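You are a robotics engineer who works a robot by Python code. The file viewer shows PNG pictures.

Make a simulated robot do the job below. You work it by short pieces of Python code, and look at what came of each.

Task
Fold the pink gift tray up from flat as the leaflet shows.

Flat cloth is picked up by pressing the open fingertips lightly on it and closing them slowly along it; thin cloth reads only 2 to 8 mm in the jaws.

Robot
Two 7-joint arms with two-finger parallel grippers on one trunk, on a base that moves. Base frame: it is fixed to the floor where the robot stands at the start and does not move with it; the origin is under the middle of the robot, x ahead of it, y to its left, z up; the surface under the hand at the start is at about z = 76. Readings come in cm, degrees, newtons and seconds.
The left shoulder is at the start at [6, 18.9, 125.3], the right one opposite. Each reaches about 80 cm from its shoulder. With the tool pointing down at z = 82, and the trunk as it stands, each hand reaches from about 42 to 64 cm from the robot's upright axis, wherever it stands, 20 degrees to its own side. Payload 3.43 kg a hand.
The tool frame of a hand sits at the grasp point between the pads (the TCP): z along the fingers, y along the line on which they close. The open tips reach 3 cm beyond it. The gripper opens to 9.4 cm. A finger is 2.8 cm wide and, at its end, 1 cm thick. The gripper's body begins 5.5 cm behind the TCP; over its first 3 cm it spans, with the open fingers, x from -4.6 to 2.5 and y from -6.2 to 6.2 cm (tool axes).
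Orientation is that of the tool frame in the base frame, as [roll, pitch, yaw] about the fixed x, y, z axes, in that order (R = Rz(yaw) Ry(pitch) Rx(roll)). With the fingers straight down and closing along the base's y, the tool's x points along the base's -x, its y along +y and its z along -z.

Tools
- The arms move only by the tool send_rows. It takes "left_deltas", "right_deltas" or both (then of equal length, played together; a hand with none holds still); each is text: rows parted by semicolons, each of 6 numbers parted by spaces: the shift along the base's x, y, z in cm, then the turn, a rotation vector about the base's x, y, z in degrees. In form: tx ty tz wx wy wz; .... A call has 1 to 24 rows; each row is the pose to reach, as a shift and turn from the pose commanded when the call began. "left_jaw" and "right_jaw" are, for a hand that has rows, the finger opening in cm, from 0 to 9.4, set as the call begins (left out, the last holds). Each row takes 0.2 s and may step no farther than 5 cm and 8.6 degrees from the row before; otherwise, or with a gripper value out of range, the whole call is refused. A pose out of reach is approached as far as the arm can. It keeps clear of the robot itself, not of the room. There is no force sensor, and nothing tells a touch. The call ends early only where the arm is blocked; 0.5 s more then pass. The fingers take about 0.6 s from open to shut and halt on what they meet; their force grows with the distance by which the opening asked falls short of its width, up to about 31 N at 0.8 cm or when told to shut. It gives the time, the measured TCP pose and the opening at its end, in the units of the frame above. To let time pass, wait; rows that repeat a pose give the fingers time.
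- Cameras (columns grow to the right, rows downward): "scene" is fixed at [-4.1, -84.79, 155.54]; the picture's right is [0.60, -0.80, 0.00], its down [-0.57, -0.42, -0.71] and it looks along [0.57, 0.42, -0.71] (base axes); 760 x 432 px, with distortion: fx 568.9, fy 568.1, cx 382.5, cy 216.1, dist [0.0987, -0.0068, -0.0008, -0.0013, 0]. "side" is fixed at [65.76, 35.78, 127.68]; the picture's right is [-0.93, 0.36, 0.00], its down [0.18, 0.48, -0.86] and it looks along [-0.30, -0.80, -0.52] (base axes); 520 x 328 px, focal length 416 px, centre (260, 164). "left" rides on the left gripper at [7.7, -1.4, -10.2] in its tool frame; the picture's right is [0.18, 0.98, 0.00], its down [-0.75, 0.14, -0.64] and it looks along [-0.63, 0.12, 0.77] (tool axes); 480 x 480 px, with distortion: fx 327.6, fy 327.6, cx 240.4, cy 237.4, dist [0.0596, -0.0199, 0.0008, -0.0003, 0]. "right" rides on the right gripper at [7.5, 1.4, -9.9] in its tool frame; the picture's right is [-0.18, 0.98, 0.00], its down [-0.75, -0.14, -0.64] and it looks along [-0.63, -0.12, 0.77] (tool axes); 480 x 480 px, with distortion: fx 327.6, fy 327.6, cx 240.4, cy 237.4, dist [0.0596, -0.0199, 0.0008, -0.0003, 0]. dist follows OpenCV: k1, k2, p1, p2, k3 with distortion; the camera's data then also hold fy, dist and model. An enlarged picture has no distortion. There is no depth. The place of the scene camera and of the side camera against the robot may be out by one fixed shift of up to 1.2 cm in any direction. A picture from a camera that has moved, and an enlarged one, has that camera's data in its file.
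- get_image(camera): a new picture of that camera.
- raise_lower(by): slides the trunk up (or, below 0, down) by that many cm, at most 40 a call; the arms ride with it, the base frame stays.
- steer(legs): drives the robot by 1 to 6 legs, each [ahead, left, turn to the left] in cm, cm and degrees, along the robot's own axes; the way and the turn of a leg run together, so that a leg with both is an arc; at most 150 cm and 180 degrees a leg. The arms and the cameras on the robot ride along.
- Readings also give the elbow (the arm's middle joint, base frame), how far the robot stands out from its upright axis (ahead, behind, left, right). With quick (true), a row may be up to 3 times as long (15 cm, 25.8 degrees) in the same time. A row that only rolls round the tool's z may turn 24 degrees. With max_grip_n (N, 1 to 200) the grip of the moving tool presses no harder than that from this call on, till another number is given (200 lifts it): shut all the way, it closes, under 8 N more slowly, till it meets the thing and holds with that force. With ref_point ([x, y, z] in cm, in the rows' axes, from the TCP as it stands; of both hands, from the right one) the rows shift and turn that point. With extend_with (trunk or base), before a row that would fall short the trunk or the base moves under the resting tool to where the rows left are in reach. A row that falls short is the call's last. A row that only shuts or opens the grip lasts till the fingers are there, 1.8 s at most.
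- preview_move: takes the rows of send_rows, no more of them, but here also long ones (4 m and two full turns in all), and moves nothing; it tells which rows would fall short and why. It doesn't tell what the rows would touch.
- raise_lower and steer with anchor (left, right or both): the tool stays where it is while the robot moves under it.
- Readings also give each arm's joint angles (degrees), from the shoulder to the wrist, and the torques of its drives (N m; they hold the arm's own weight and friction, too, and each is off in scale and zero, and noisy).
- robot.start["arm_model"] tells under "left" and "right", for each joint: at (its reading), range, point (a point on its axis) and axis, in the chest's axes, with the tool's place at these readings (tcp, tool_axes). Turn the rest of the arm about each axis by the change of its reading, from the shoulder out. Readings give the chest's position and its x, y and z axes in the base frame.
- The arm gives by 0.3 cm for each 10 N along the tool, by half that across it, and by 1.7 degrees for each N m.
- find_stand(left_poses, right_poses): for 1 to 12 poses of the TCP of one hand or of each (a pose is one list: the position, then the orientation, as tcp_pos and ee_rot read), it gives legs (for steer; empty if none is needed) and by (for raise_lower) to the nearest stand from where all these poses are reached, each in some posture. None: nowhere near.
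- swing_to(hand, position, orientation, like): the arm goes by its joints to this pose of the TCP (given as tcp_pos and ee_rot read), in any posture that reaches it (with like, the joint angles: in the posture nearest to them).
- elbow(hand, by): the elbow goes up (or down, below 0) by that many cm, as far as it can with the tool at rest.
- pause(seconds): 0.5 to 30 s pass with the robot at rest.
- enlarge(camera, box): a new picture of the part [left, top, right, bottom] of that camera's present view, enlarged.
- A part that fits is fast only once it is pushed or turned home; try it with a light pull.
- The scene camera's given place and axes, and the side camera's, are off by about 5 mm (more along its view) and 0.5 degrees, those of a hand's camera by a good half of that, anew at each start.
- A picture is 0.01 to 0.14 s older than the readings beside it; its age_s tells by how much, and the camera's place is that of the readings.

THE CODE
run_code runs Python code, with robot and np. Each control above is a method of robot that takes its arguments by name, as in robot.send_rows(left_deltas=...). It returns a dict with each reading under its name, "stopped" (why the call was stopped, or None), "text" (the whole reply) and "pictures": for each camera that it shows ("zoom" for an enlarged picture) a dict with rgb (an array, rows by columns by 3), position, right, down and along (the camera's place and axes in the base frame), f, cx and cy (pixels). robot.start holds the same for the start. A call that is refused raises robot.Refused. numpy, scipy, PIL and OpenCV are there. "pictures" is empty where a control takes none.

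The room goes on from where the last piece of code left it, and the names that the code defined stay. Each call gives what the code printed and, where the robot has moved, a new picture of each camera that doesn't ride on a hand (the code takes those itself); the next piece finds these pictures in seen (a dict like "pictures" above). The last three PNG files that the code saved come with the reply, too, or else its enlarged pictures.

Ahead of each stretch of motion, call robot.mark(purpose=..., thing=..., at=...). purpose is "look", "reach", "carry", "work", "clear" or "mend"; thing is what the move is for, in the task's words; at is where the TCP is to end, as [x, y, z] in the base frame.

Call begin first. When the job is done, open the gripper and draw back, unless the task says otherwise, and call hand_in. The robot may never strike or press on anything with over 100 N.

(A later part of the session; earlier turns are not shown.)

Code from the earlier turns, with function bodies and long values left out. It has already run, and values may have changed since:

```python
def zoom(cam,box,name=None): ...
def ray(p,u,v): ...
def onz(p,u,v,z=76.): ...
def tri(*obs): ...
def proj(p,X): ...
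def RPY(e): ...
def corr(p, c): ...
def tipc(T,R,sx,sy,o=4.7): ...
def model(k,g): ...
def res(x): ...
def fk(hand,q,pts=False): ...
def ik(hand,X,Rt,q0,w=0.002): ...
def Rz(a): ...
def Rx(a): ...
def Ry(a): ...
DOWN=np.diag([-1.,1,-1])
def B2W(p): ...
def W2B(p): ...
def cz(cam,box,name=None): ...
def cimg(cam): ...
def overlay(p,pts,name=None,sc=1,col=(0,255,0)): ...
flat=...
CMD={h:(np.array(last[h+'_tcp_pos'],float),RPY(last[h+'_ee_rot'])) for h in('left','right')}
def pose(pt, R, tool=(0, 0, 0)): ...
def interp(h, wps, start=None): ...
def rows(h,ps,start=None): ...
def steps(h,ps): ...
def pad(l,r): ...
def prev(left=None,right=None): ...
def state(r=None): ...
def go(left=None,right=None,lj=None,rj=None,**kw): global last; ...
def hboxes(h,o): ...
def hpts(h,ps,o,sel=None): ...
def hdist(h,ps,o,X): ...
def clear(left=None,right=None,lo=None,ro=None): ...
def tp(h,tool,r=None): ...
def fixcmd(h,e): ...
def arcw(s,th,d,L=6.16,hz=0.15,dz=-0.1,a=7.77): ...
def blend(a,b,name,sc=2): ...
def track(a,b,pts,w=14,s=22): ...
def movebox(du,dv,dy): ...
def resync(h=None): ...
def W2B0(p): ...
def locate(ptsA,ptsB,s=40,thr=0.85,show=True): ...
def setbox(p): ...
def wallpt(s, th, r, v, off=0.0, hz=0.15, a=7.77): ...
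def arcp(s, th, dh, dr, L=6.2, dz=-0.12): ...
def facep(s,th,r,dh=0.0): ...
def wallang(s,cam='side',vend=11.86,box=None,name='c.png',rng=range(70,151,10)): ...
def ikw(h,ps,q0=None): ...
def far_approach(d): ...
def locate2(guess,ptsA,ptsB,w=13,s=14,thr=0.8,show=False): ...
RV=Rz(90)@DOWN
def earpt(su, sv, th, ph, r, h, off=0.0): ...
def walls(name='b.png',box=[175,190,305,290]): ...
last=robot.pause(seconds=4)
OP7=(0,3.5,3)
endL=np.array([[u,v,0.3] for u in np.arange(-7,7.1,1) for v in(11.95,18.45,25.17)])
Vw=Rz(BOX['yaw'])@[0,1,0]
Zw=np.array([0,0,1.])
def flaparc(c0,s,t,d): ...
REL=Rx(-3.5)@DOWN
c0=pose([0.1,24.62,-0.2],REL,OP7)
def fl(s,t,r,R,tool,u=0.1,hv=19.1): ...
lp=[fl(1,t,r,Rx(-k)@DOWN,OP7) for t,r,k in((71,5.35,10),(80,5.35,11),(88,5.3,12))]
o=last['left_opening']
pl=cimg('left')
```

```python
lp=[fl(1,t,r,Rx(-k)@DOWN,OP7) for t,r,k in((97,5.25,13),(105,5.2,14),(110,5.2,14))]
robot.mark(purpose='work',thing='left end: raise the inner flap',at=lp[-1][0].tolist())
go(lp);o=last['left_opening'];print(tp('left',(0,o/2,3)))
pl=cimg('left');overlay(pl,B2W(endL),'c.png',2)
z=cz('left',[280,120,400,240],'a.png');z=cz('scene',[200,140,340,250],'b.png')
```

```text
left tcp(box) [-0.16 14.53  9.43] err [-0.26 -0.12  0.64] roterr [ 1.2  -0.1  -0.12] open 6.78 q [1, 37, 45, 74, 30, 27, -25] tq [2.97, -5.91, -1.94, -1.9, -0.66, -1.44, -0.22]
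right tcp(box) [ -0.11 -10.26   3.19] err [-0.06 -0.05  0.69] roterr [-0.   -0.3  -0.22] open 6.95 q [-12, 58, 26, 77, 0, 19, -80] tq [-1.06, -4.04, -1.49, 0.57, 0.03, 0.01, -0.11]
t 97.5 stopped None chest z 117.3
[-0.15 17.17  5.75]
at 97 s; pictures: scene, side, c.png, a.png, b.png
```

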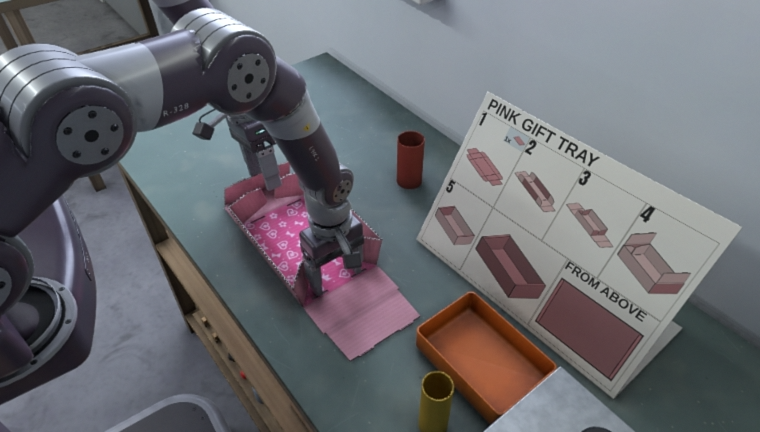

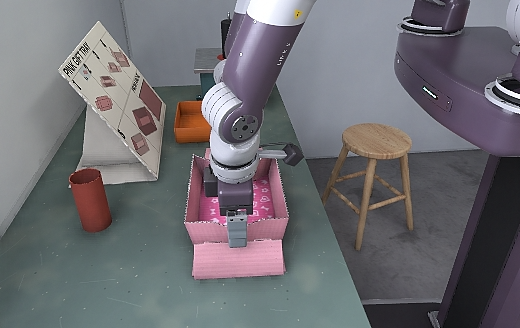

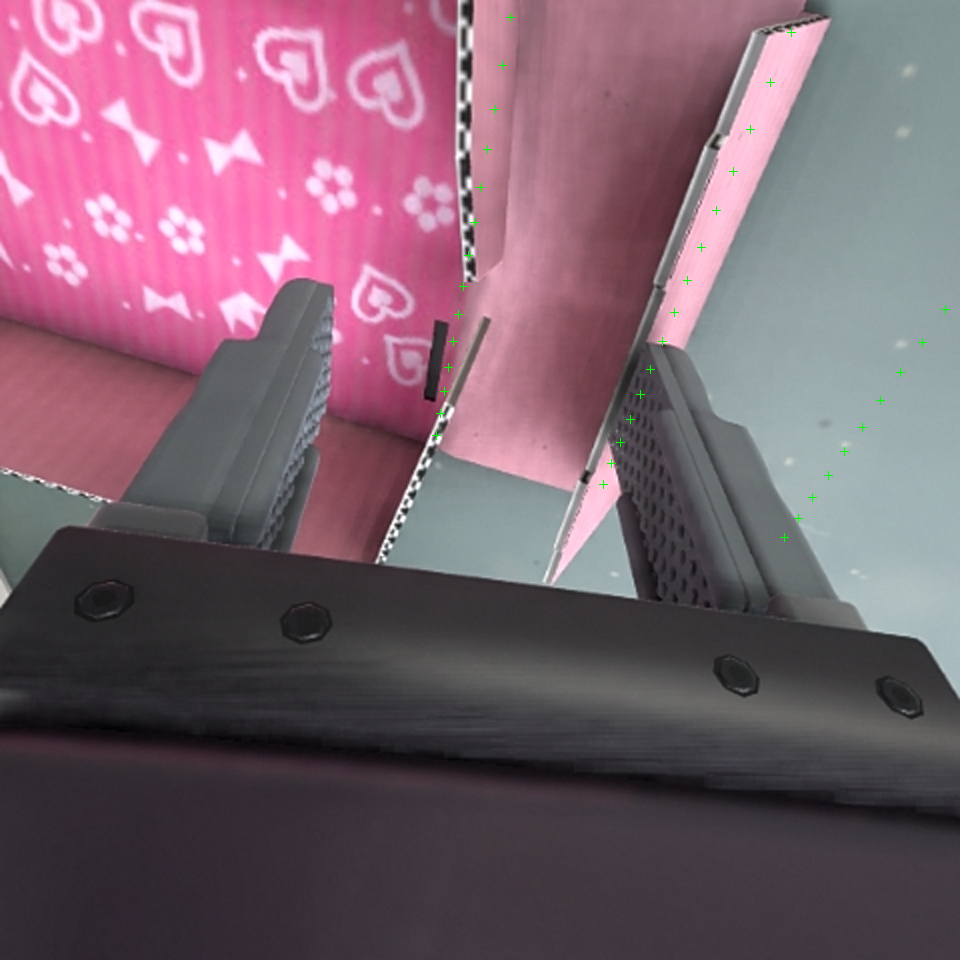

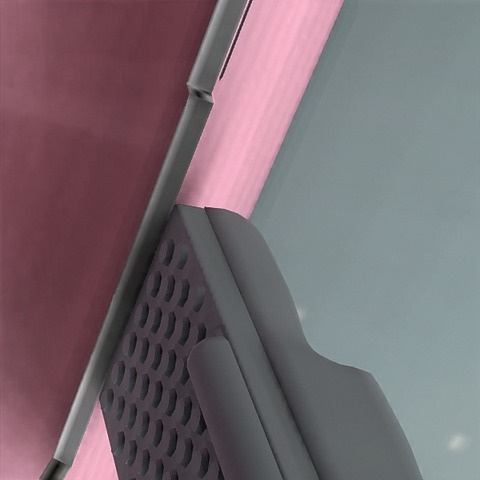

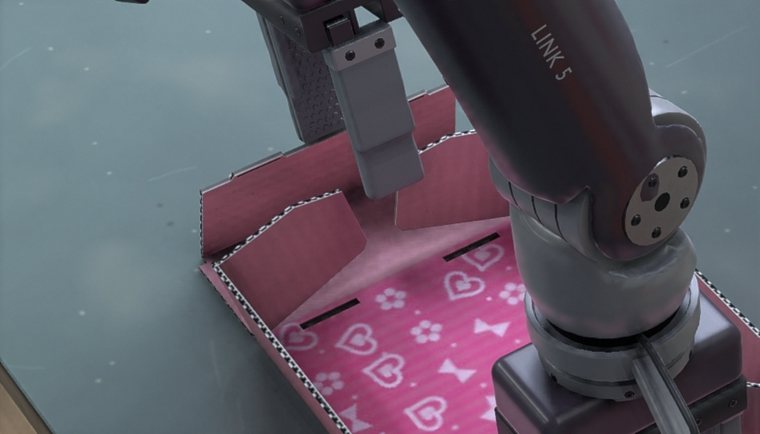

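```python
lp=[pose([0.1,v,z],Rx(-k)@DOWN,OP7) for v,z,k in((18.0,5.9,14),(19.3,6.7,17),(21.2,7.05,21),(23.0,6.8,26),(24.4,5.9,30))]
robot.mark(purpose='reach',thing='left inner flap: line the jaws up to pinch it',at=lp[-1][0].tolist())
prev(lp);go(lp);o=last['left_opening'];print(tp('left',(0,o/2,3)),tp('left',(0,-o/2,3)))
def chain(s,be,ps1,ps2,u,b=12.0,E=6.5,S=0.58,F=6.05):
    # end at side s: wall angle be from flat, strip and flap folds ps1, ps2; returns crease, top, hinge, tip
    P=[np.array([u,s*b,0.15])];a=0
    for L_,d in((E,be),(S,ps1),(F,ps2)):
        a+=d;P.append(P[-1]+L_*np.array([0,s*np.cos(np.radians(a)),np.sin(np.radians(a))]))
    return P
pl=cimg('left');overlay(pl,B2W([chain(1,0,0,t,u)[3] for t in range(30,81,10) for u in(-2,7.07)]),'c.png',2)
z=cz('scene',[200,140,340,250]);overlay(z,B2W([chain(1,0,0,t,-7.07)[3] for t in range(30,81,10)]+chain(1,0,0,0,-7.07)[:3]),'b.png',1);
```

```text
L steps (np.float64(2.24), np.float64(5.0)) 5
every row is in reach
left tcp(box) [-0.06 22.87  9.99] err [-0.16 -0.   -0.26] roterr [-0.2  -0.1  -0.12] open 6.97 q [20, 41, 47, 65, 42, 46, -53] tq [0.12, -14.84, -7.16, -3.23, 0.31, 0.33, -0.02]
right tcp(box) [ -0.11 -10.24   3.19] err [-0.05 -0.03  0.69] roterr [-0.1   0.   -0.12] open 6.95 q [-12, 58, 26, 77, 0, 19, -80] tq [-2.78, -4.23, -2.75, -0.96, 0.37, -0.59, -0.11]
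t 98.9 stopped None chest z 117.28
[-0.05 24.37  5.64] [-0.07 18.35  9.15]
at 99 s; pictures: scene, side, c.png, b.png
```

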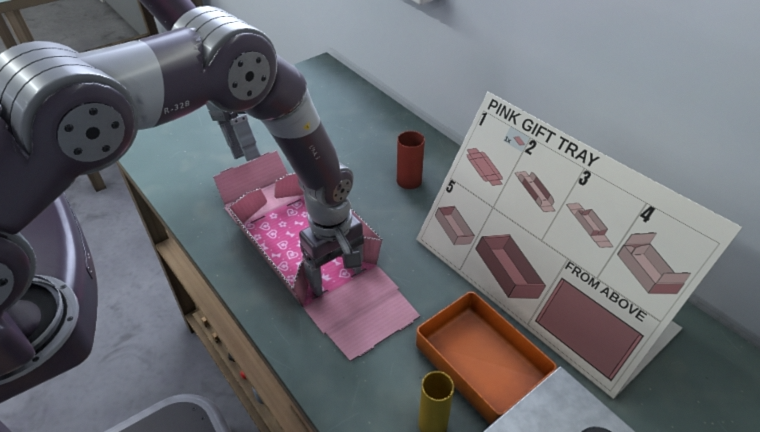

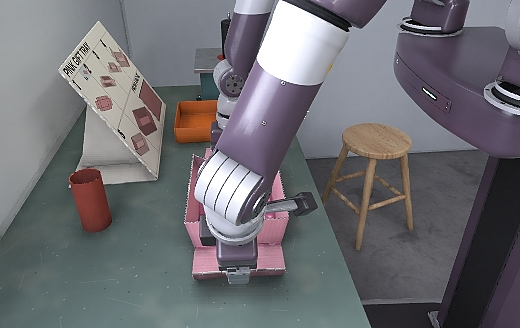

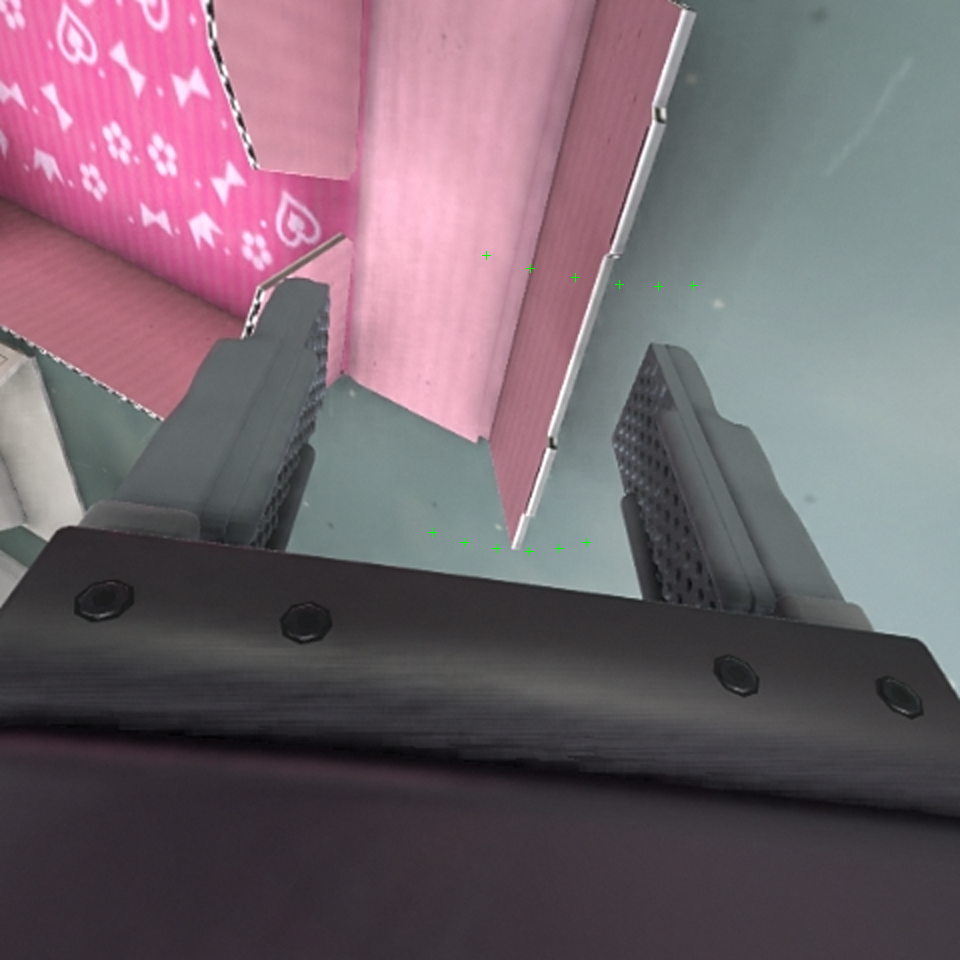

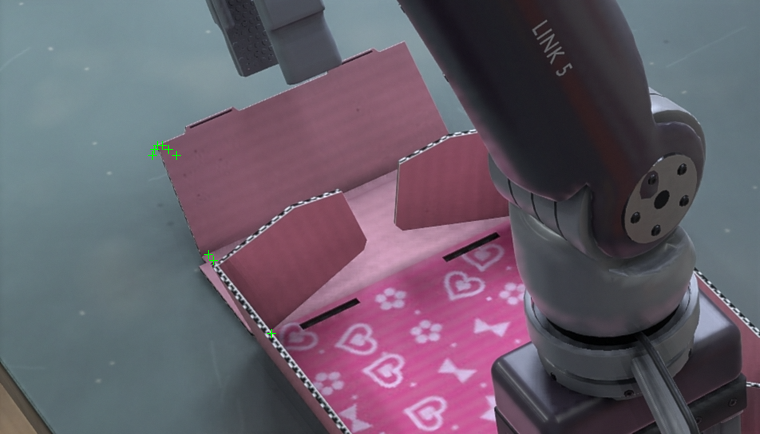

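```python
TC=(0,0,3)
def onflap(s,r,g=60,hv=19.1,dz=0.2): return pose([0.1,s*(hv+r*np.cos(np.radians(g))),0.15+dz+r*np.sin(np.radians(g))],Rx(-s*(90-g))@DOWN,TC)
lp=[onflap(1,r) for r in(7.3,5.6,3.9,2.8)]
robot.mark(purpose='reach',thing='left inner flap: pinch it',at=lp[-1][0].tolist())
go(lp,lj=4.5)
go([CMD['left']],lj=0.0,max_grip_n=20);print(tp('left',TC))
pl=cimg('left');overlay(pl,B2W(endL),'c.png',2)
z=cz('scene',[200,140,340,250],'b.png')
def raise_end(s,be,g,r=6.98,dz=0.15): return pose([0.1,s*(12.05+r*np.cos(np.radians(be))),0.15+dz+r*np.sin(np.radians(be))],Rx(-s*(90-g))@DOWN,(0,0,5.8))
lp=[raise_end(1,be,g,r) for be,g,r in((6,60,7.03),(16,61,7.0),(28,64,6.98),(40,69,6.98),(52,74,6.98),(64,80,6.98),(75,85,6.98),(83,88,6.98),(88,90,6.98))]
print(clear(lp,None,0.3));prev(lp)
```

```text
left tcp(box) [-0.16 22.02  5.16] err [-0.26  0.02 -0.21] roterr [-0.2  -0.1  -0.12] open 4.48 q [19, 50, 47, 59, 45, 43, -55] tq [-0.08, -15.76, -6.26, -2.74, 0.33, 0.37, -0.04]
right tcp(box) [ -0.11 -10.24   3.19] err [-0.05 -0.03  0.69] roterr [-0.1   0.   -0.12] open 6.95 q [-12, 58, 26, 77, 0, 19, -80] tq [-2.69, -4.49, -2.6, -0.68, 0.25, -0.73, -0.08]
t 100.2 stopped None chest z 117.28
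left tcp(box) [-0.19 22.03  5.14] err [-0.29  0.03 -0.23] roterr [-0.2  -0.1  -0.02] open 0.66 q [19, 50, 47, 59, 45, 43, -56] tq [-0.86, -15.43, -7.14, -2.99, 0.41, 0.41, 0.01]
right tcp(box) [ -0.1  -10.23   3.19] err [-0.05 -0.02  0.69] roterr [-0.1   0.   -0.12] open 6.95 q [-12, 58, 26, 77, 0, 19, -80] tq [-2.78, -4.28, -2.34, -0.69, 0.27, -0.65, -0.11]
t 102.1 stopped None chest z 117.28
[-0.19 20.52  2.55]
[24.73 24.15 22.67 20.58 18.34 15.77 13.48 11.87 10.8 ]
L steps (np.float64(2.04), np.float64(6.0)) 9
every row is in reach
at 102 s; pictures: scene, side, c.png, b.png
```

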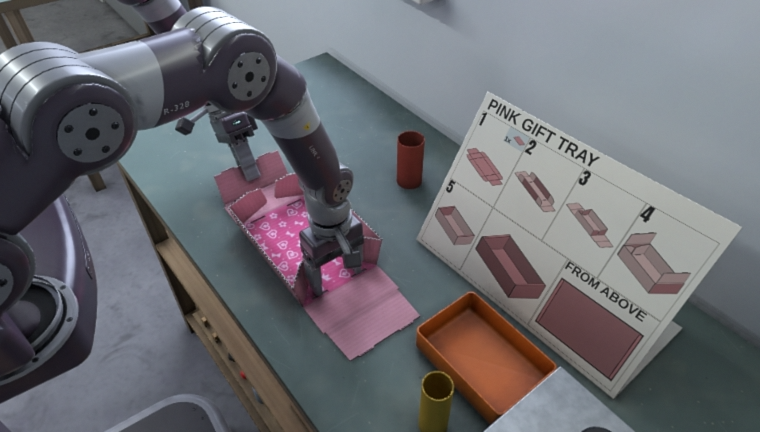

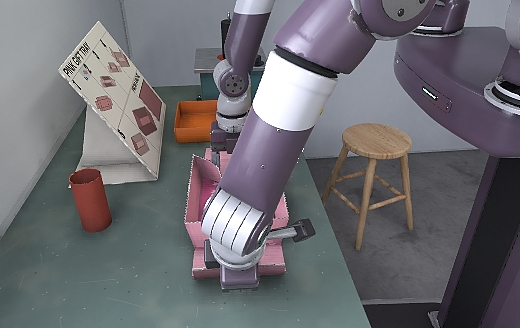

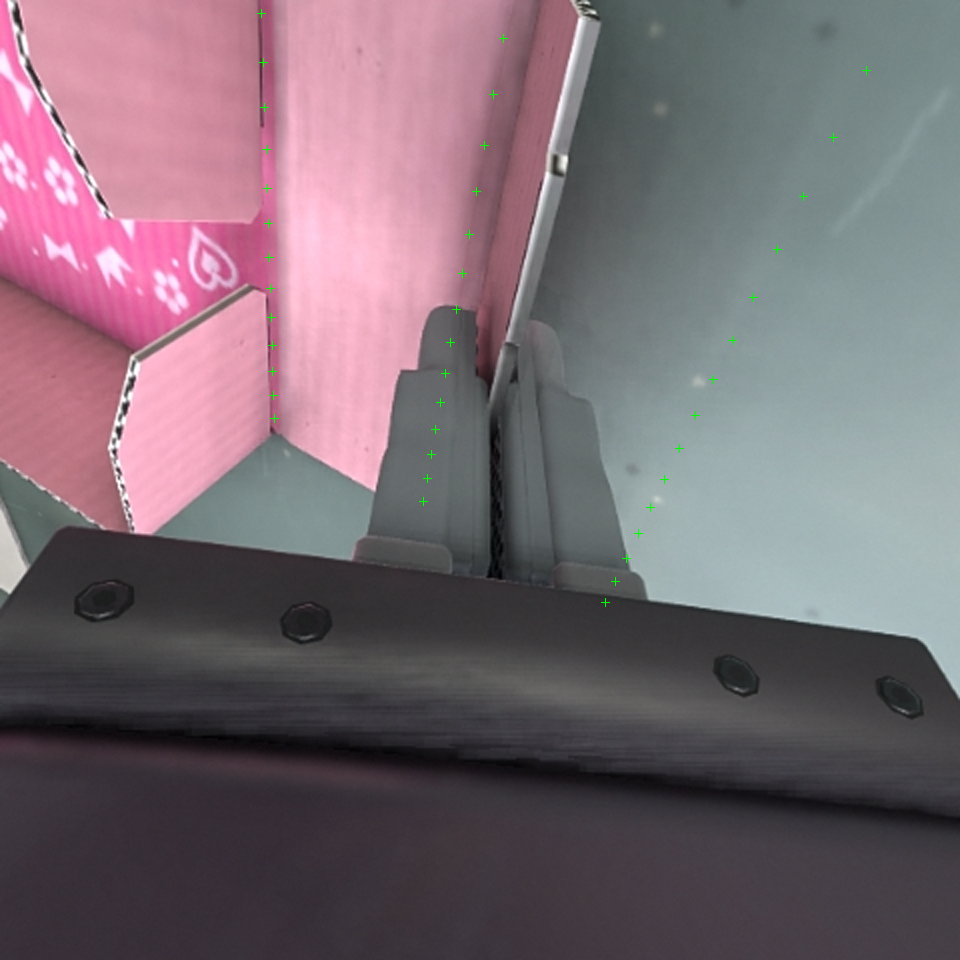

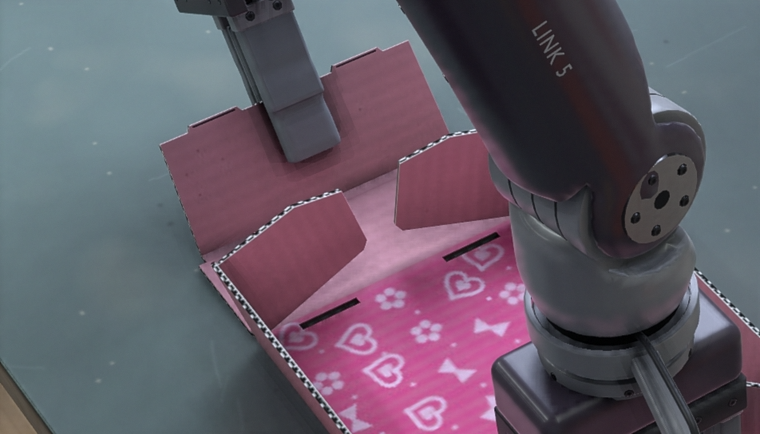

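```python
robot.mark(purpose='work',thing='left end wall: fold it up against the ears',at=lp[-1][0].tolist())
go(lp);print(tp('left',(0,0,5.8)))
pl=cimg('left');overlay(pl,B2W([chain(1,be,0,0,u)[1] for be in(80,85,90) for u in(-7.9,7.9)]),'c.png',2)
z=cz('scene',[200,140,340,270],'b.png');z=cz('side',[170,170,310,280]);overlay(z,B2W([chain(1,be,0,0,u)[1] for be in(80,85,90) for u in(-7.9,7.9)]+[wallpt(s,t,6.19,11.65,0) for t in range(75,91,5) for s in(-1,1)]),'a.png',2);
```

```text
left tcp(box) [-0.05 12.24 12.92] err [-0.15 -0.06 -0.16] roterr [0.5  0.1  0.18] open 0.69 q [-10, 33, 42, 76, -1, 28, 13] tq [-0.31, -15.05, -9.22, -4.9, 0.33, -0.25, -0.06]
right tcp(box) [ -0.08 -10.18   3.19] err [-0.03  0.03  0.69] roterr [ 0.1  -0.1  -0.22] open 6.95 q [-12, 61, 20, 81, 0, 18, -80] tq [-1.64, -3.89, -2.38, -0.68, -0.05, -0.6, -0.15]
t 104.2 stopped None chest z 117.61
[-0.06 12.29  7.12]
at 104 s; pictures: scene, side, c.png, b.png, a.png
```

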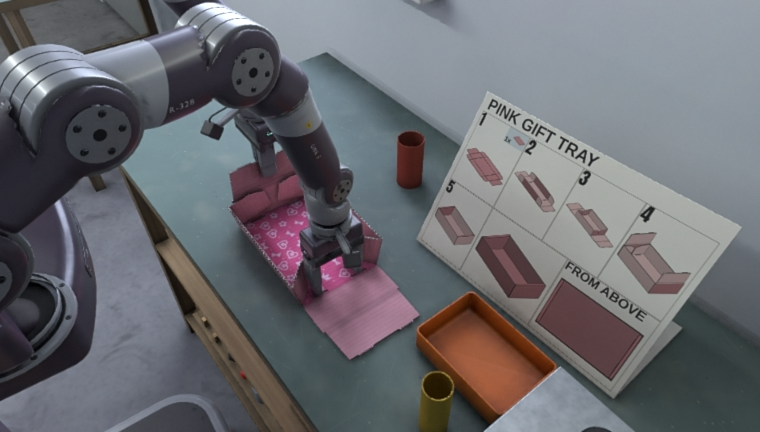

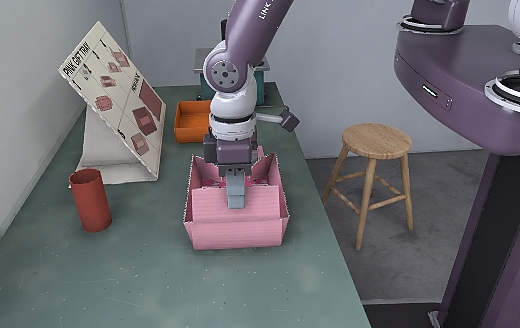

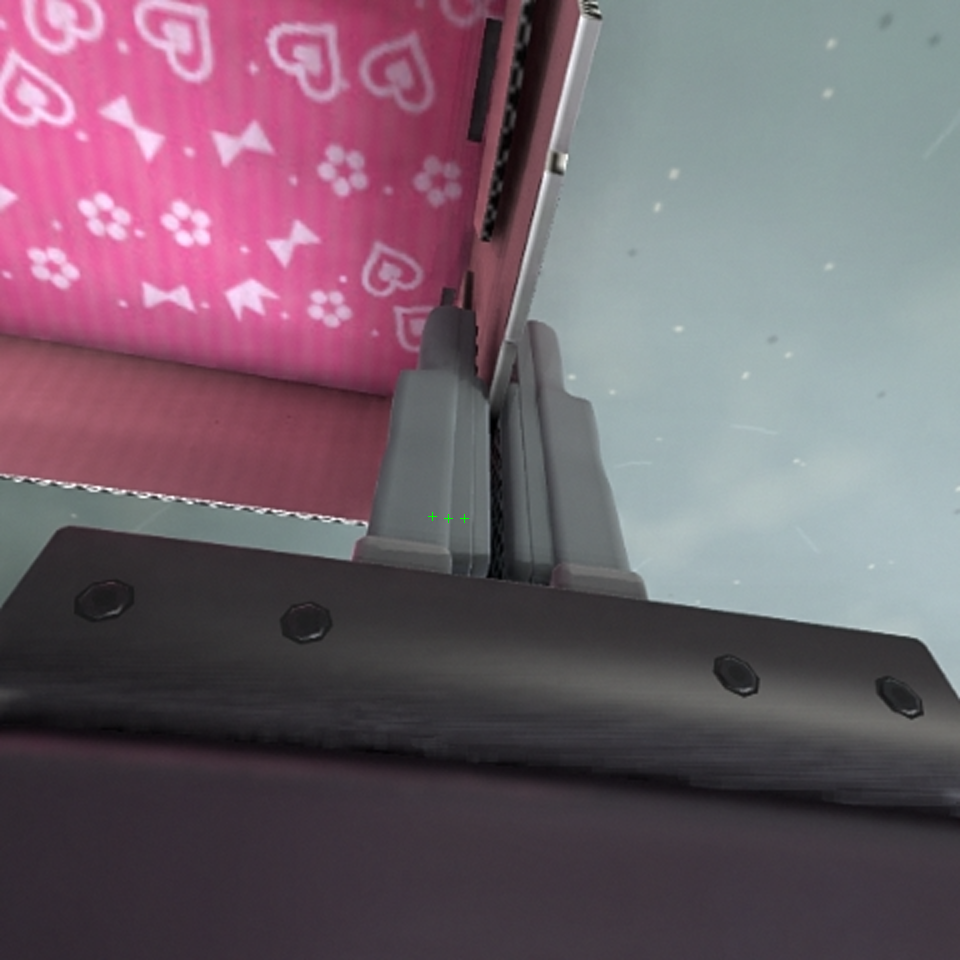

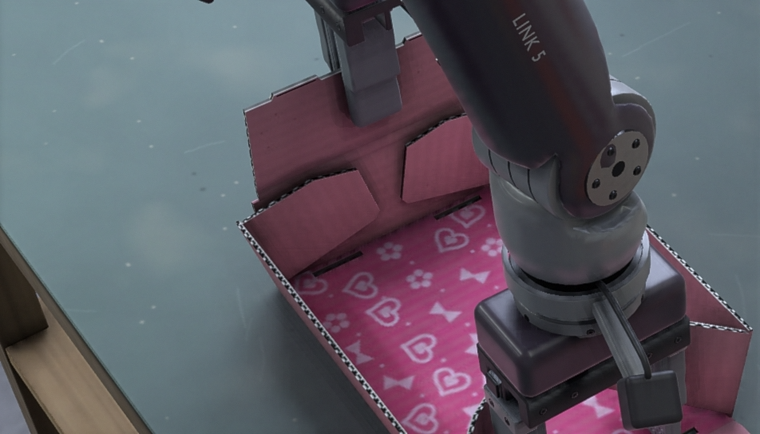

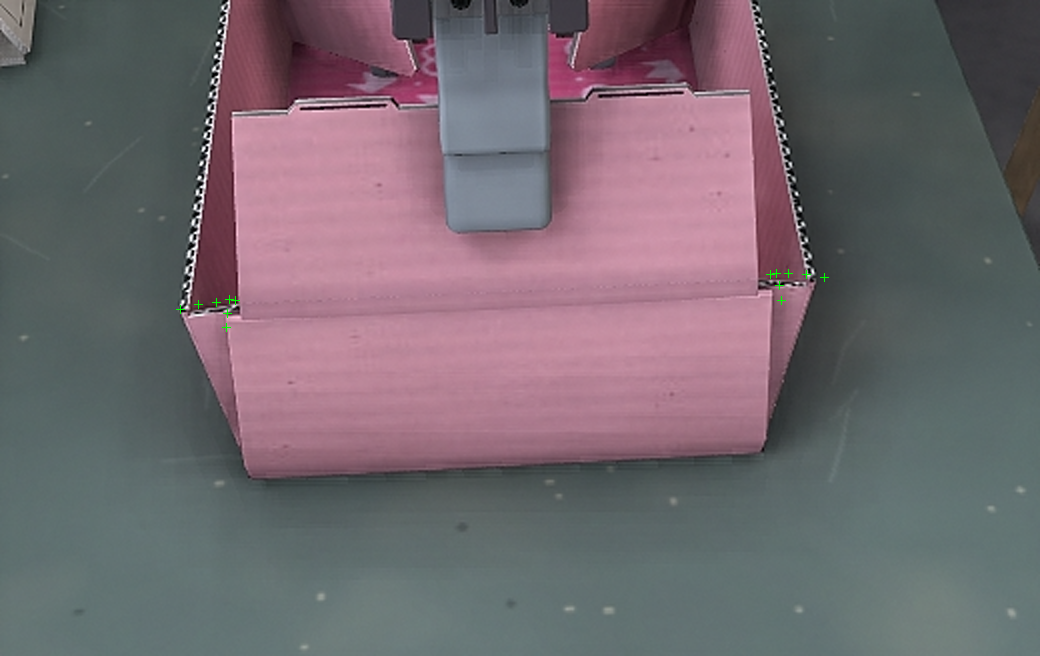

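```python
lp=[pose([0.1,v,z],DOWN,(0,0,5.8)) for v,z in((12.05,7.15),(11.85,6.85),(11.8,6.55))]
robot.mark(purpose='work',thing='left end wall: hold it upright and hold the tray down',at=lp[-1][0].tolist())
go(lp,lj=0.0,max_grip_n=25);print(tp('left',(0,0,5.8)))
RER=Rx(3.5)@DOWN;OM7=(0,-3.5,3)
r0=CMD['right']
rp=interp('right',[(1,pose([0.1,-10.3,3.9],RV)),(3,pose([0.2,-13.4,4.3],RV)),(4,pose([0.2,-15.7,4.5],Rz(85)@DOWN)),(7,pose([0.2,-20.3,4.9],Rx(1)@Rz(60)@DOWN)),(11,pose([0.2,-22.2,4.9],Rx(3)@Rz(26)@DOWN)),(15,pose([0.2,-26.0,1.0],RER,OM7))])
prev(right=rp)
z=cz('side',[170,170,310,280]);overlay(z,B2W([chain(1,be,0,0,u)[1] for be in(80,85,90) for u in(-7.9,7.9)]+[wallpt(s,t,6.19,11.65,0) for t in range(75,91,5) for s in(-1,1)]),'a.png',2)
z=cz('scene',[200,140,340,270],'b.png')
```

```text
left tcp(box) [ 0.07 11.91 12.94] err [-0.03  0.11  0.59] roterr [0.5  0.   0.18] open 0.69 q [-10, 34, 42, 76, -1, 28, 13] tq [-1.16, -9.01, -3.91, -2.6, 0.27, -0.84, 0.04]
right tcp(box) [ -0.08 -10.18   3.19] err [-0.03  0.03  0.69] roterr [ 0.2  -0.1  -0.22] open 6.95 q [-12, 61, 20, 80, 0, 18, -80] tq [-1.65, -4.29, -1.34, 1.0, 0.12, -0.09, -0.16]
t 105.1 stopped None chest z 117.69
[ 0.07 11.96  7.14]
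R steps (np.float64(2.31), np.float64(8.51)) 15
every row is in reach
at 105 s; pictures: scene, side, a.png, b.png
```

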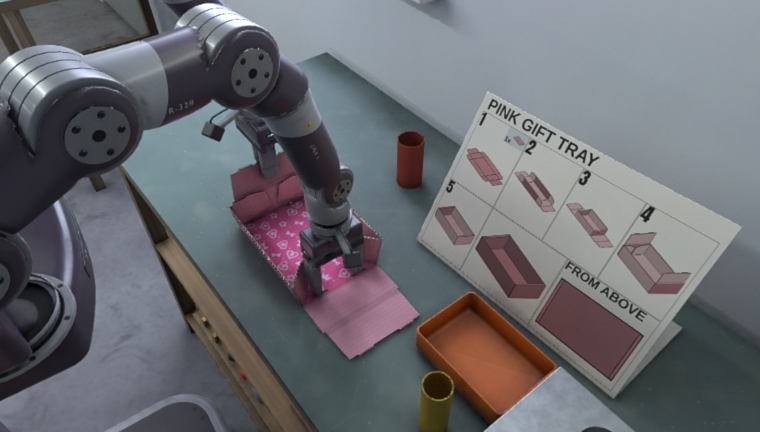

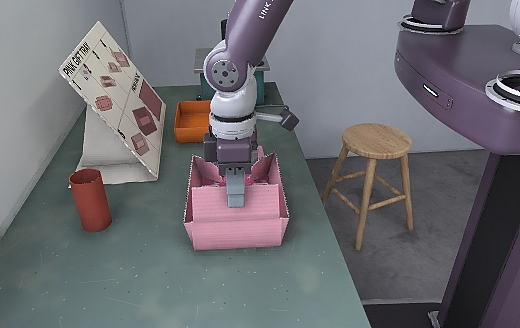

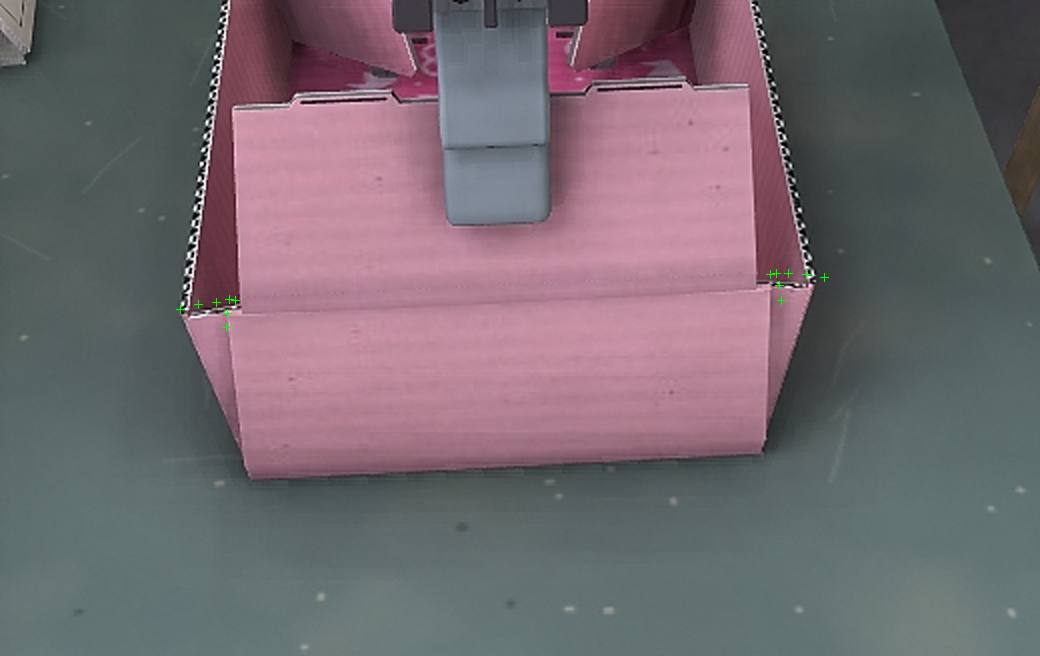

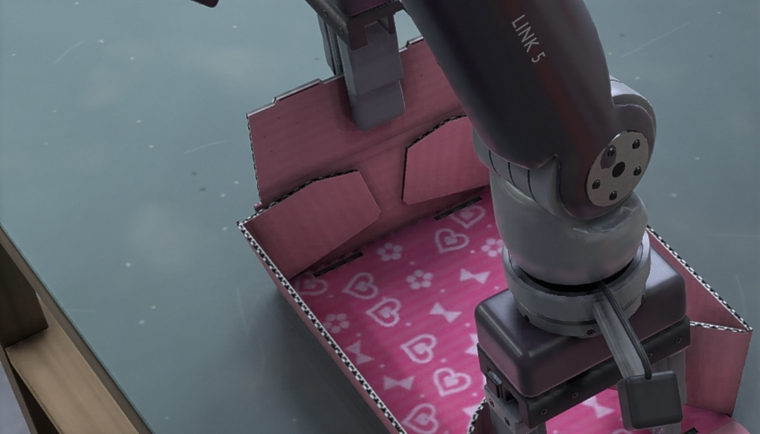

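```python
robot.mark(purpose='reach',thing='right end wall: edge of its inner flap',at=rp[-1][0].tolist())
go(right=rp);print(tp('right',OM7))
endR=endL*[1,-1,1]
pr=cimg('right');overlay(pr,B2W(endR),'c.png',2)
z=cz('right',[120,130,240,250]);overlay(z,B2W(endR),'b.png',2)
z=cz('scene',[210,170,440,370]);overlay(z,B2W([earpt(s,-1,79,f,7.15,4.45) for f in range(60,101,10) for s in(-1,1)]+[wallpt(s,t,6.19,-11.65,0) for t in range(75,91,5) for s in(-1,1)]),'a.png',2);
```

```text
left tcp(box) [-0.06 11.86 12.94] err [-0.16  0.06  0.59] roterr [ 0.5  -0.1  -0.02] open 0.69 q [-10, 33, 42, 76, -1, 28, 13] tq [-0.21, -8.97, -5.14, -3.14, 0.2, -1.06, 0.03]
right tcp(box) [  0.2  -22.7    4.21] err [-0.   -0.01  0.  ] roterr [-0.1  -0.    0.08] open 7.01 q [7, 60, 20, 82, 10, 19, -19] tq [-0.32, -13.36, -8.6, -2.29, -0.05, 0.11, -0.11]
t 109.3 stopped None chest z 117.81
[  0.2  -26.02   1.01]
at 109 s; pictures: scene, side, c.png, b.png, a.png
```

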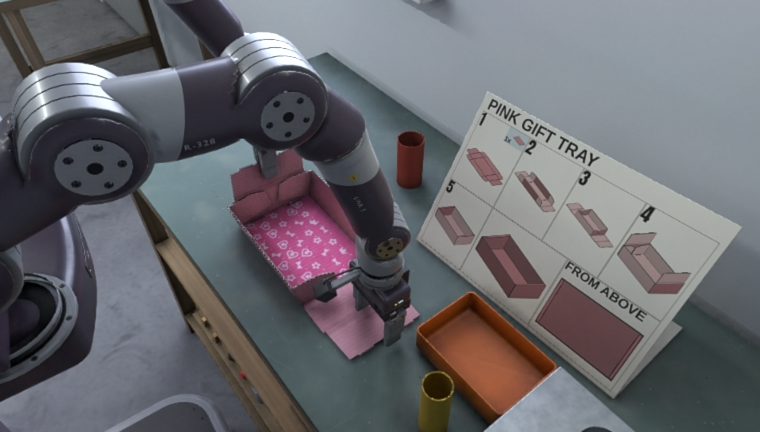

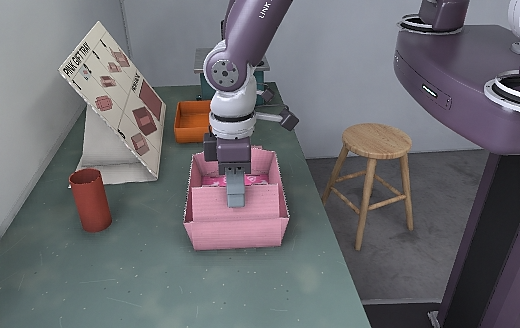

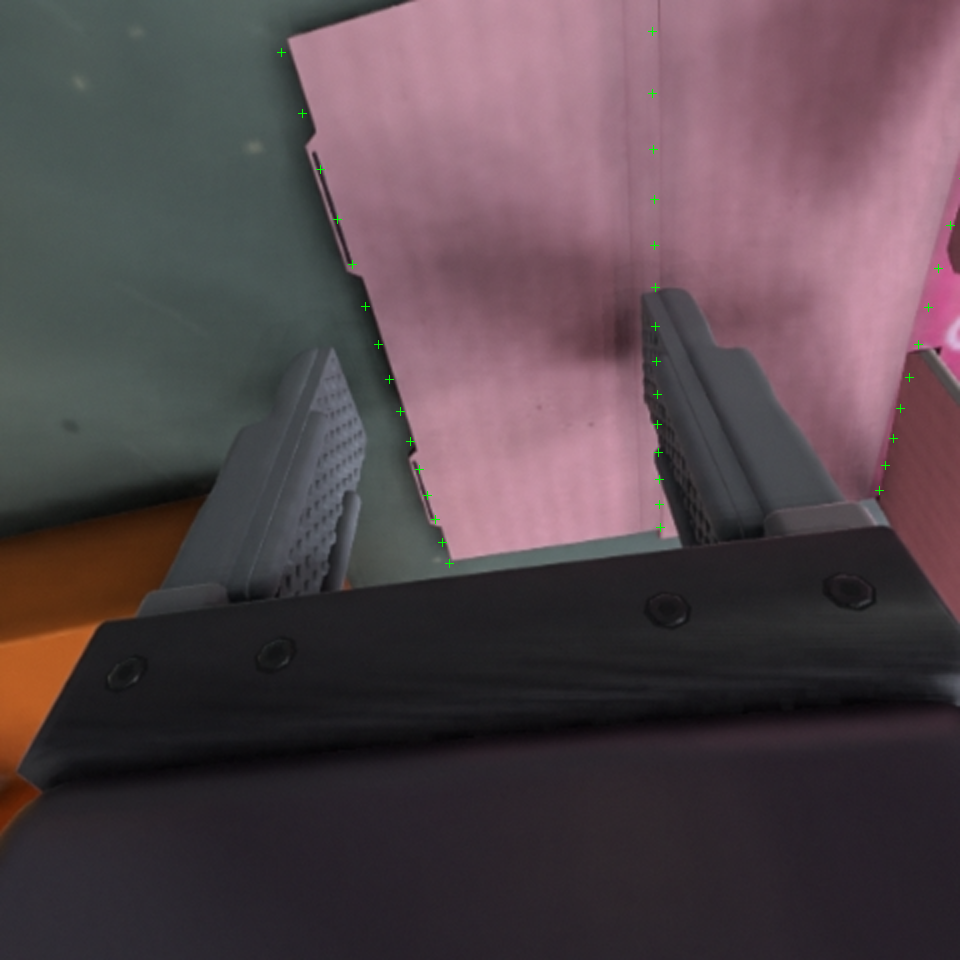

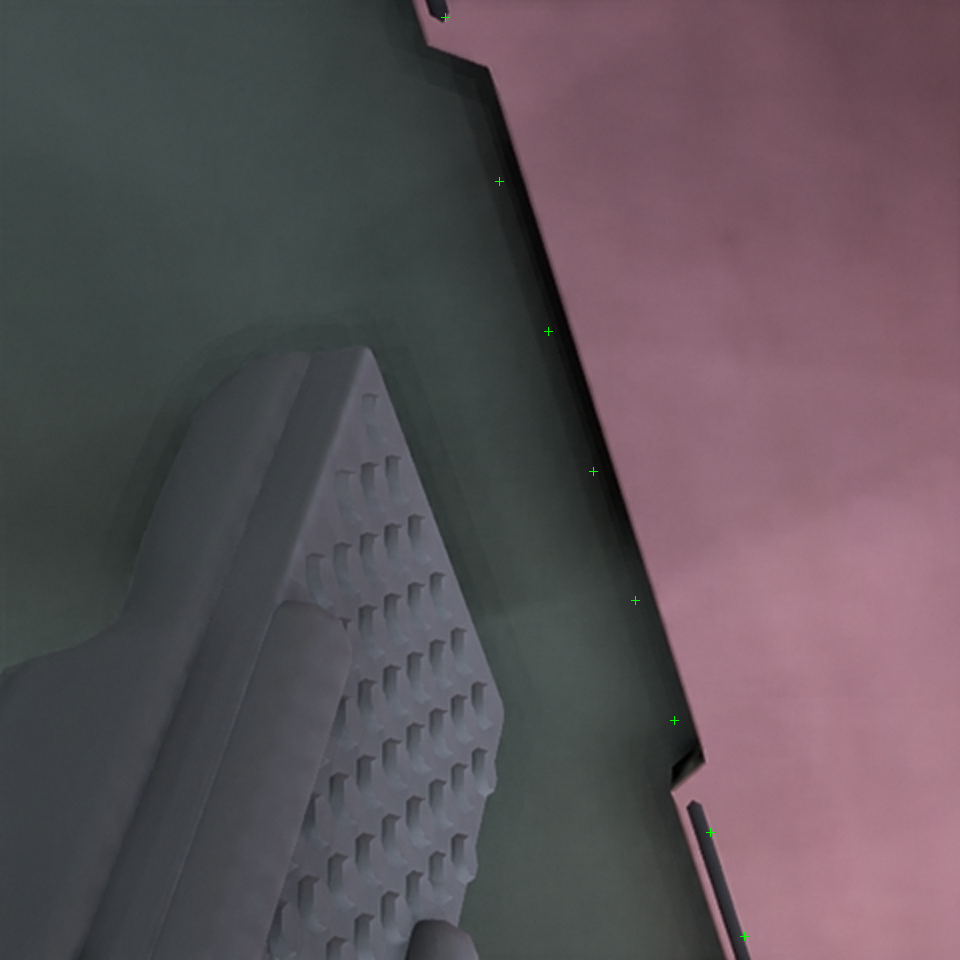

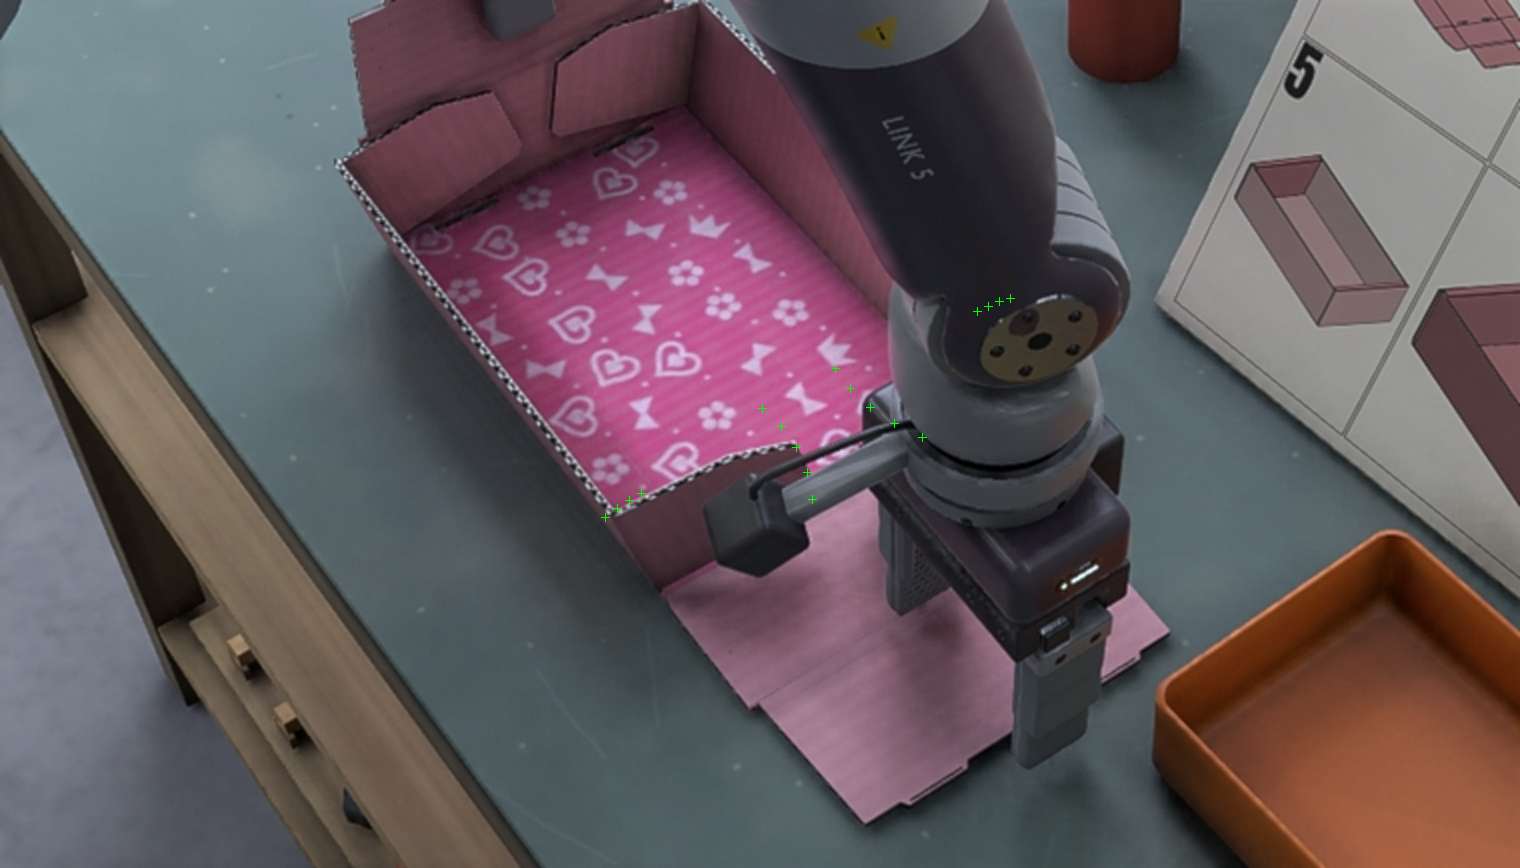

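```python
rp=[pose([0.1,v,z],RER,OM7) for v,z in((-25.6,0.4),(-25.4,-0.15),(-25.0,-0.25),(-24.6,-0.27),(-24.42,-0.27))]
robot.mark(purpose='reach',thing='right inner flap: pad onto its edge',at=rp[-1][0].tolist())
go(right=rp);o=last['right_opening'];print(tp('right',(0,-o/2,3)),tp('right',(0,o/2,3)))
z=cz('right',[120,130,240,250]);overlay(z,B2W(endR),'b.png',2)
z=cz('scene',[300,280,440,370]);overlay(z,B2W(flat),'a.png',1);
```

```text
left tcp(box) [-0.04 11.75 12.78] err [-0.14 -0.05  0.43] roterr [ 0.6  -0.1  -0.02] open 0.69 q [-10, 33, 42, 76, -1, 28, 13] tq [-0.81, -9.27, -4.5, -2.93, 0.23, -1.16, 0.05]
right tcp(box) [ -0.09 -21.46   3.23] err [-0.19 -0.35  0.29] roterr [-0.9  -0.1  -0.02] open 7.18 q [5, 61, 20, 82, 8, 18, -15] tq [-5.04, -11.53, -6.86, -1.24, 0.75, 0.39, -0.07]
t 110.5 stopped None chest z 117.79
[ -0.08 -24.91   0.07] [ -0.08 -17.74   0.4 ]
at 111 s; pictures: scene, side, b.png, a.png
```

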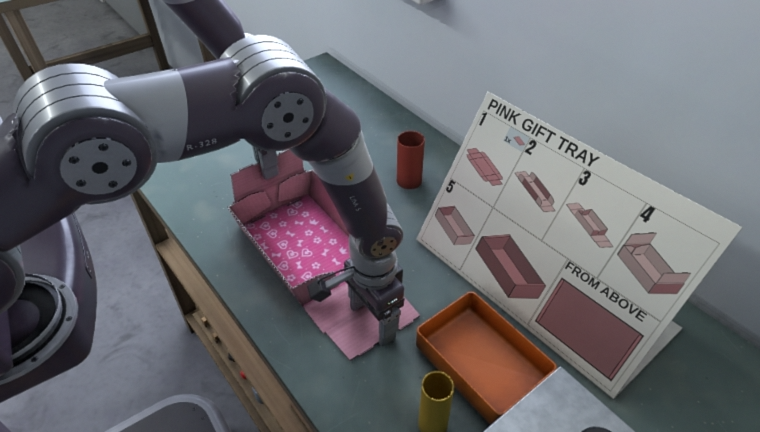

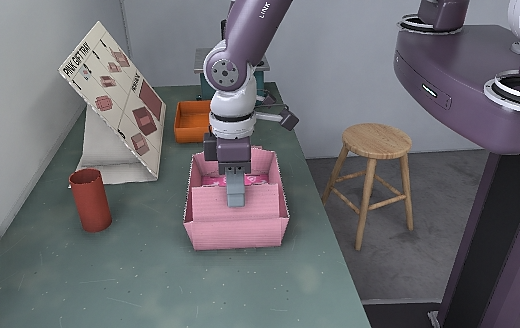

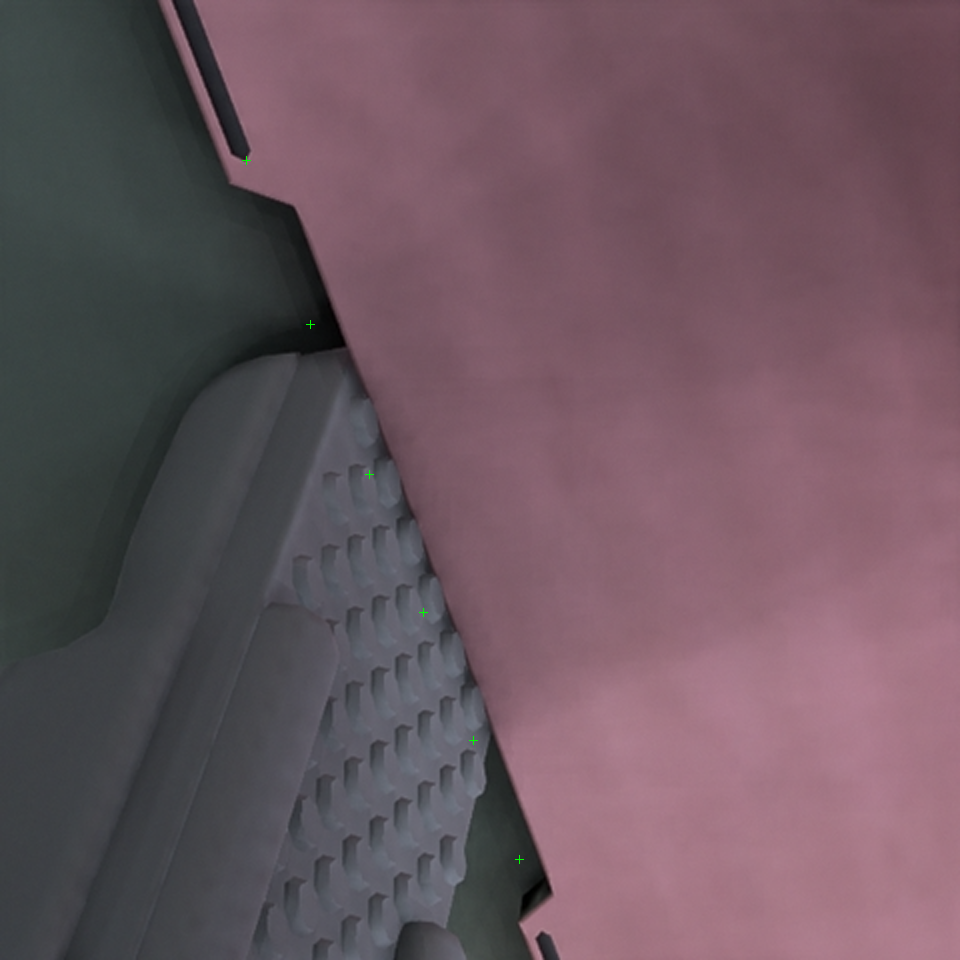

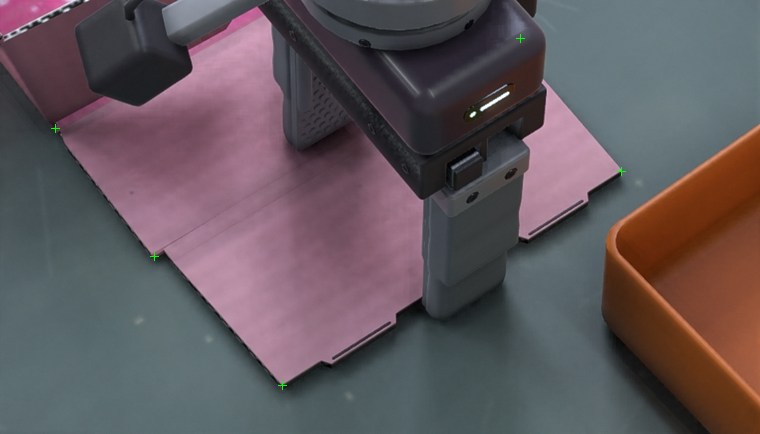

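```python
c0=CMD['right']
def flaparc2(c0,s,t,d,L=6.05): return (c0[0]+s*Vw*(L*(np.cos(np.radians(t))-1)-d)+Zw*L*np.sin(np.radians(t)),c0[1])
rp=[flaparc2(c0,-1,t,d) for t,d in((3.5,0.08),(10,0.15),(18,0.18),(27,0.18),(36,0.15))]
robot.mark(purpose='work',thing='right end: lift the inner flap by its edge',at=rp[-1][0].tolist())
go(right=rp);o=last['right_opening'];print(tp('right',(0,-o/2,3)))
pr=cimg('right');overlay(pr,B2W(endR),'c.png',2)
z=cz('scene',[280,250,440,370]);overlay(z,B2W(flat),'a.png',1);
```

```text
left tcp(box) [-0.01 11.87 12.87] err [-0.11  0.07  0.52] roterr [ 0.8  -0.2  -0.02] open 0.69 q [-10, 33, 42, 76, -2, 28, 14] tq [-1.62, -8.83, -3.28, -1.66, 0.48, -0.61, 0.04]
right tcp(box) [ -0.   -20.2    6.58] err [-0.1  -0.4   0.09] roterr [-0.8  -0.3  -0.03] open 7.16 q [3, 55, 20, 86, 8, 19, -13] tq [-4.39, -11.24, -6.91, -1.44, 0.71, 0.54, -0.1]
t 112.0 stopped None chest z 117.68
[  0.01 -23.64   3.41]
at 112 s; pictures: scene, side, c.png, a.png
```

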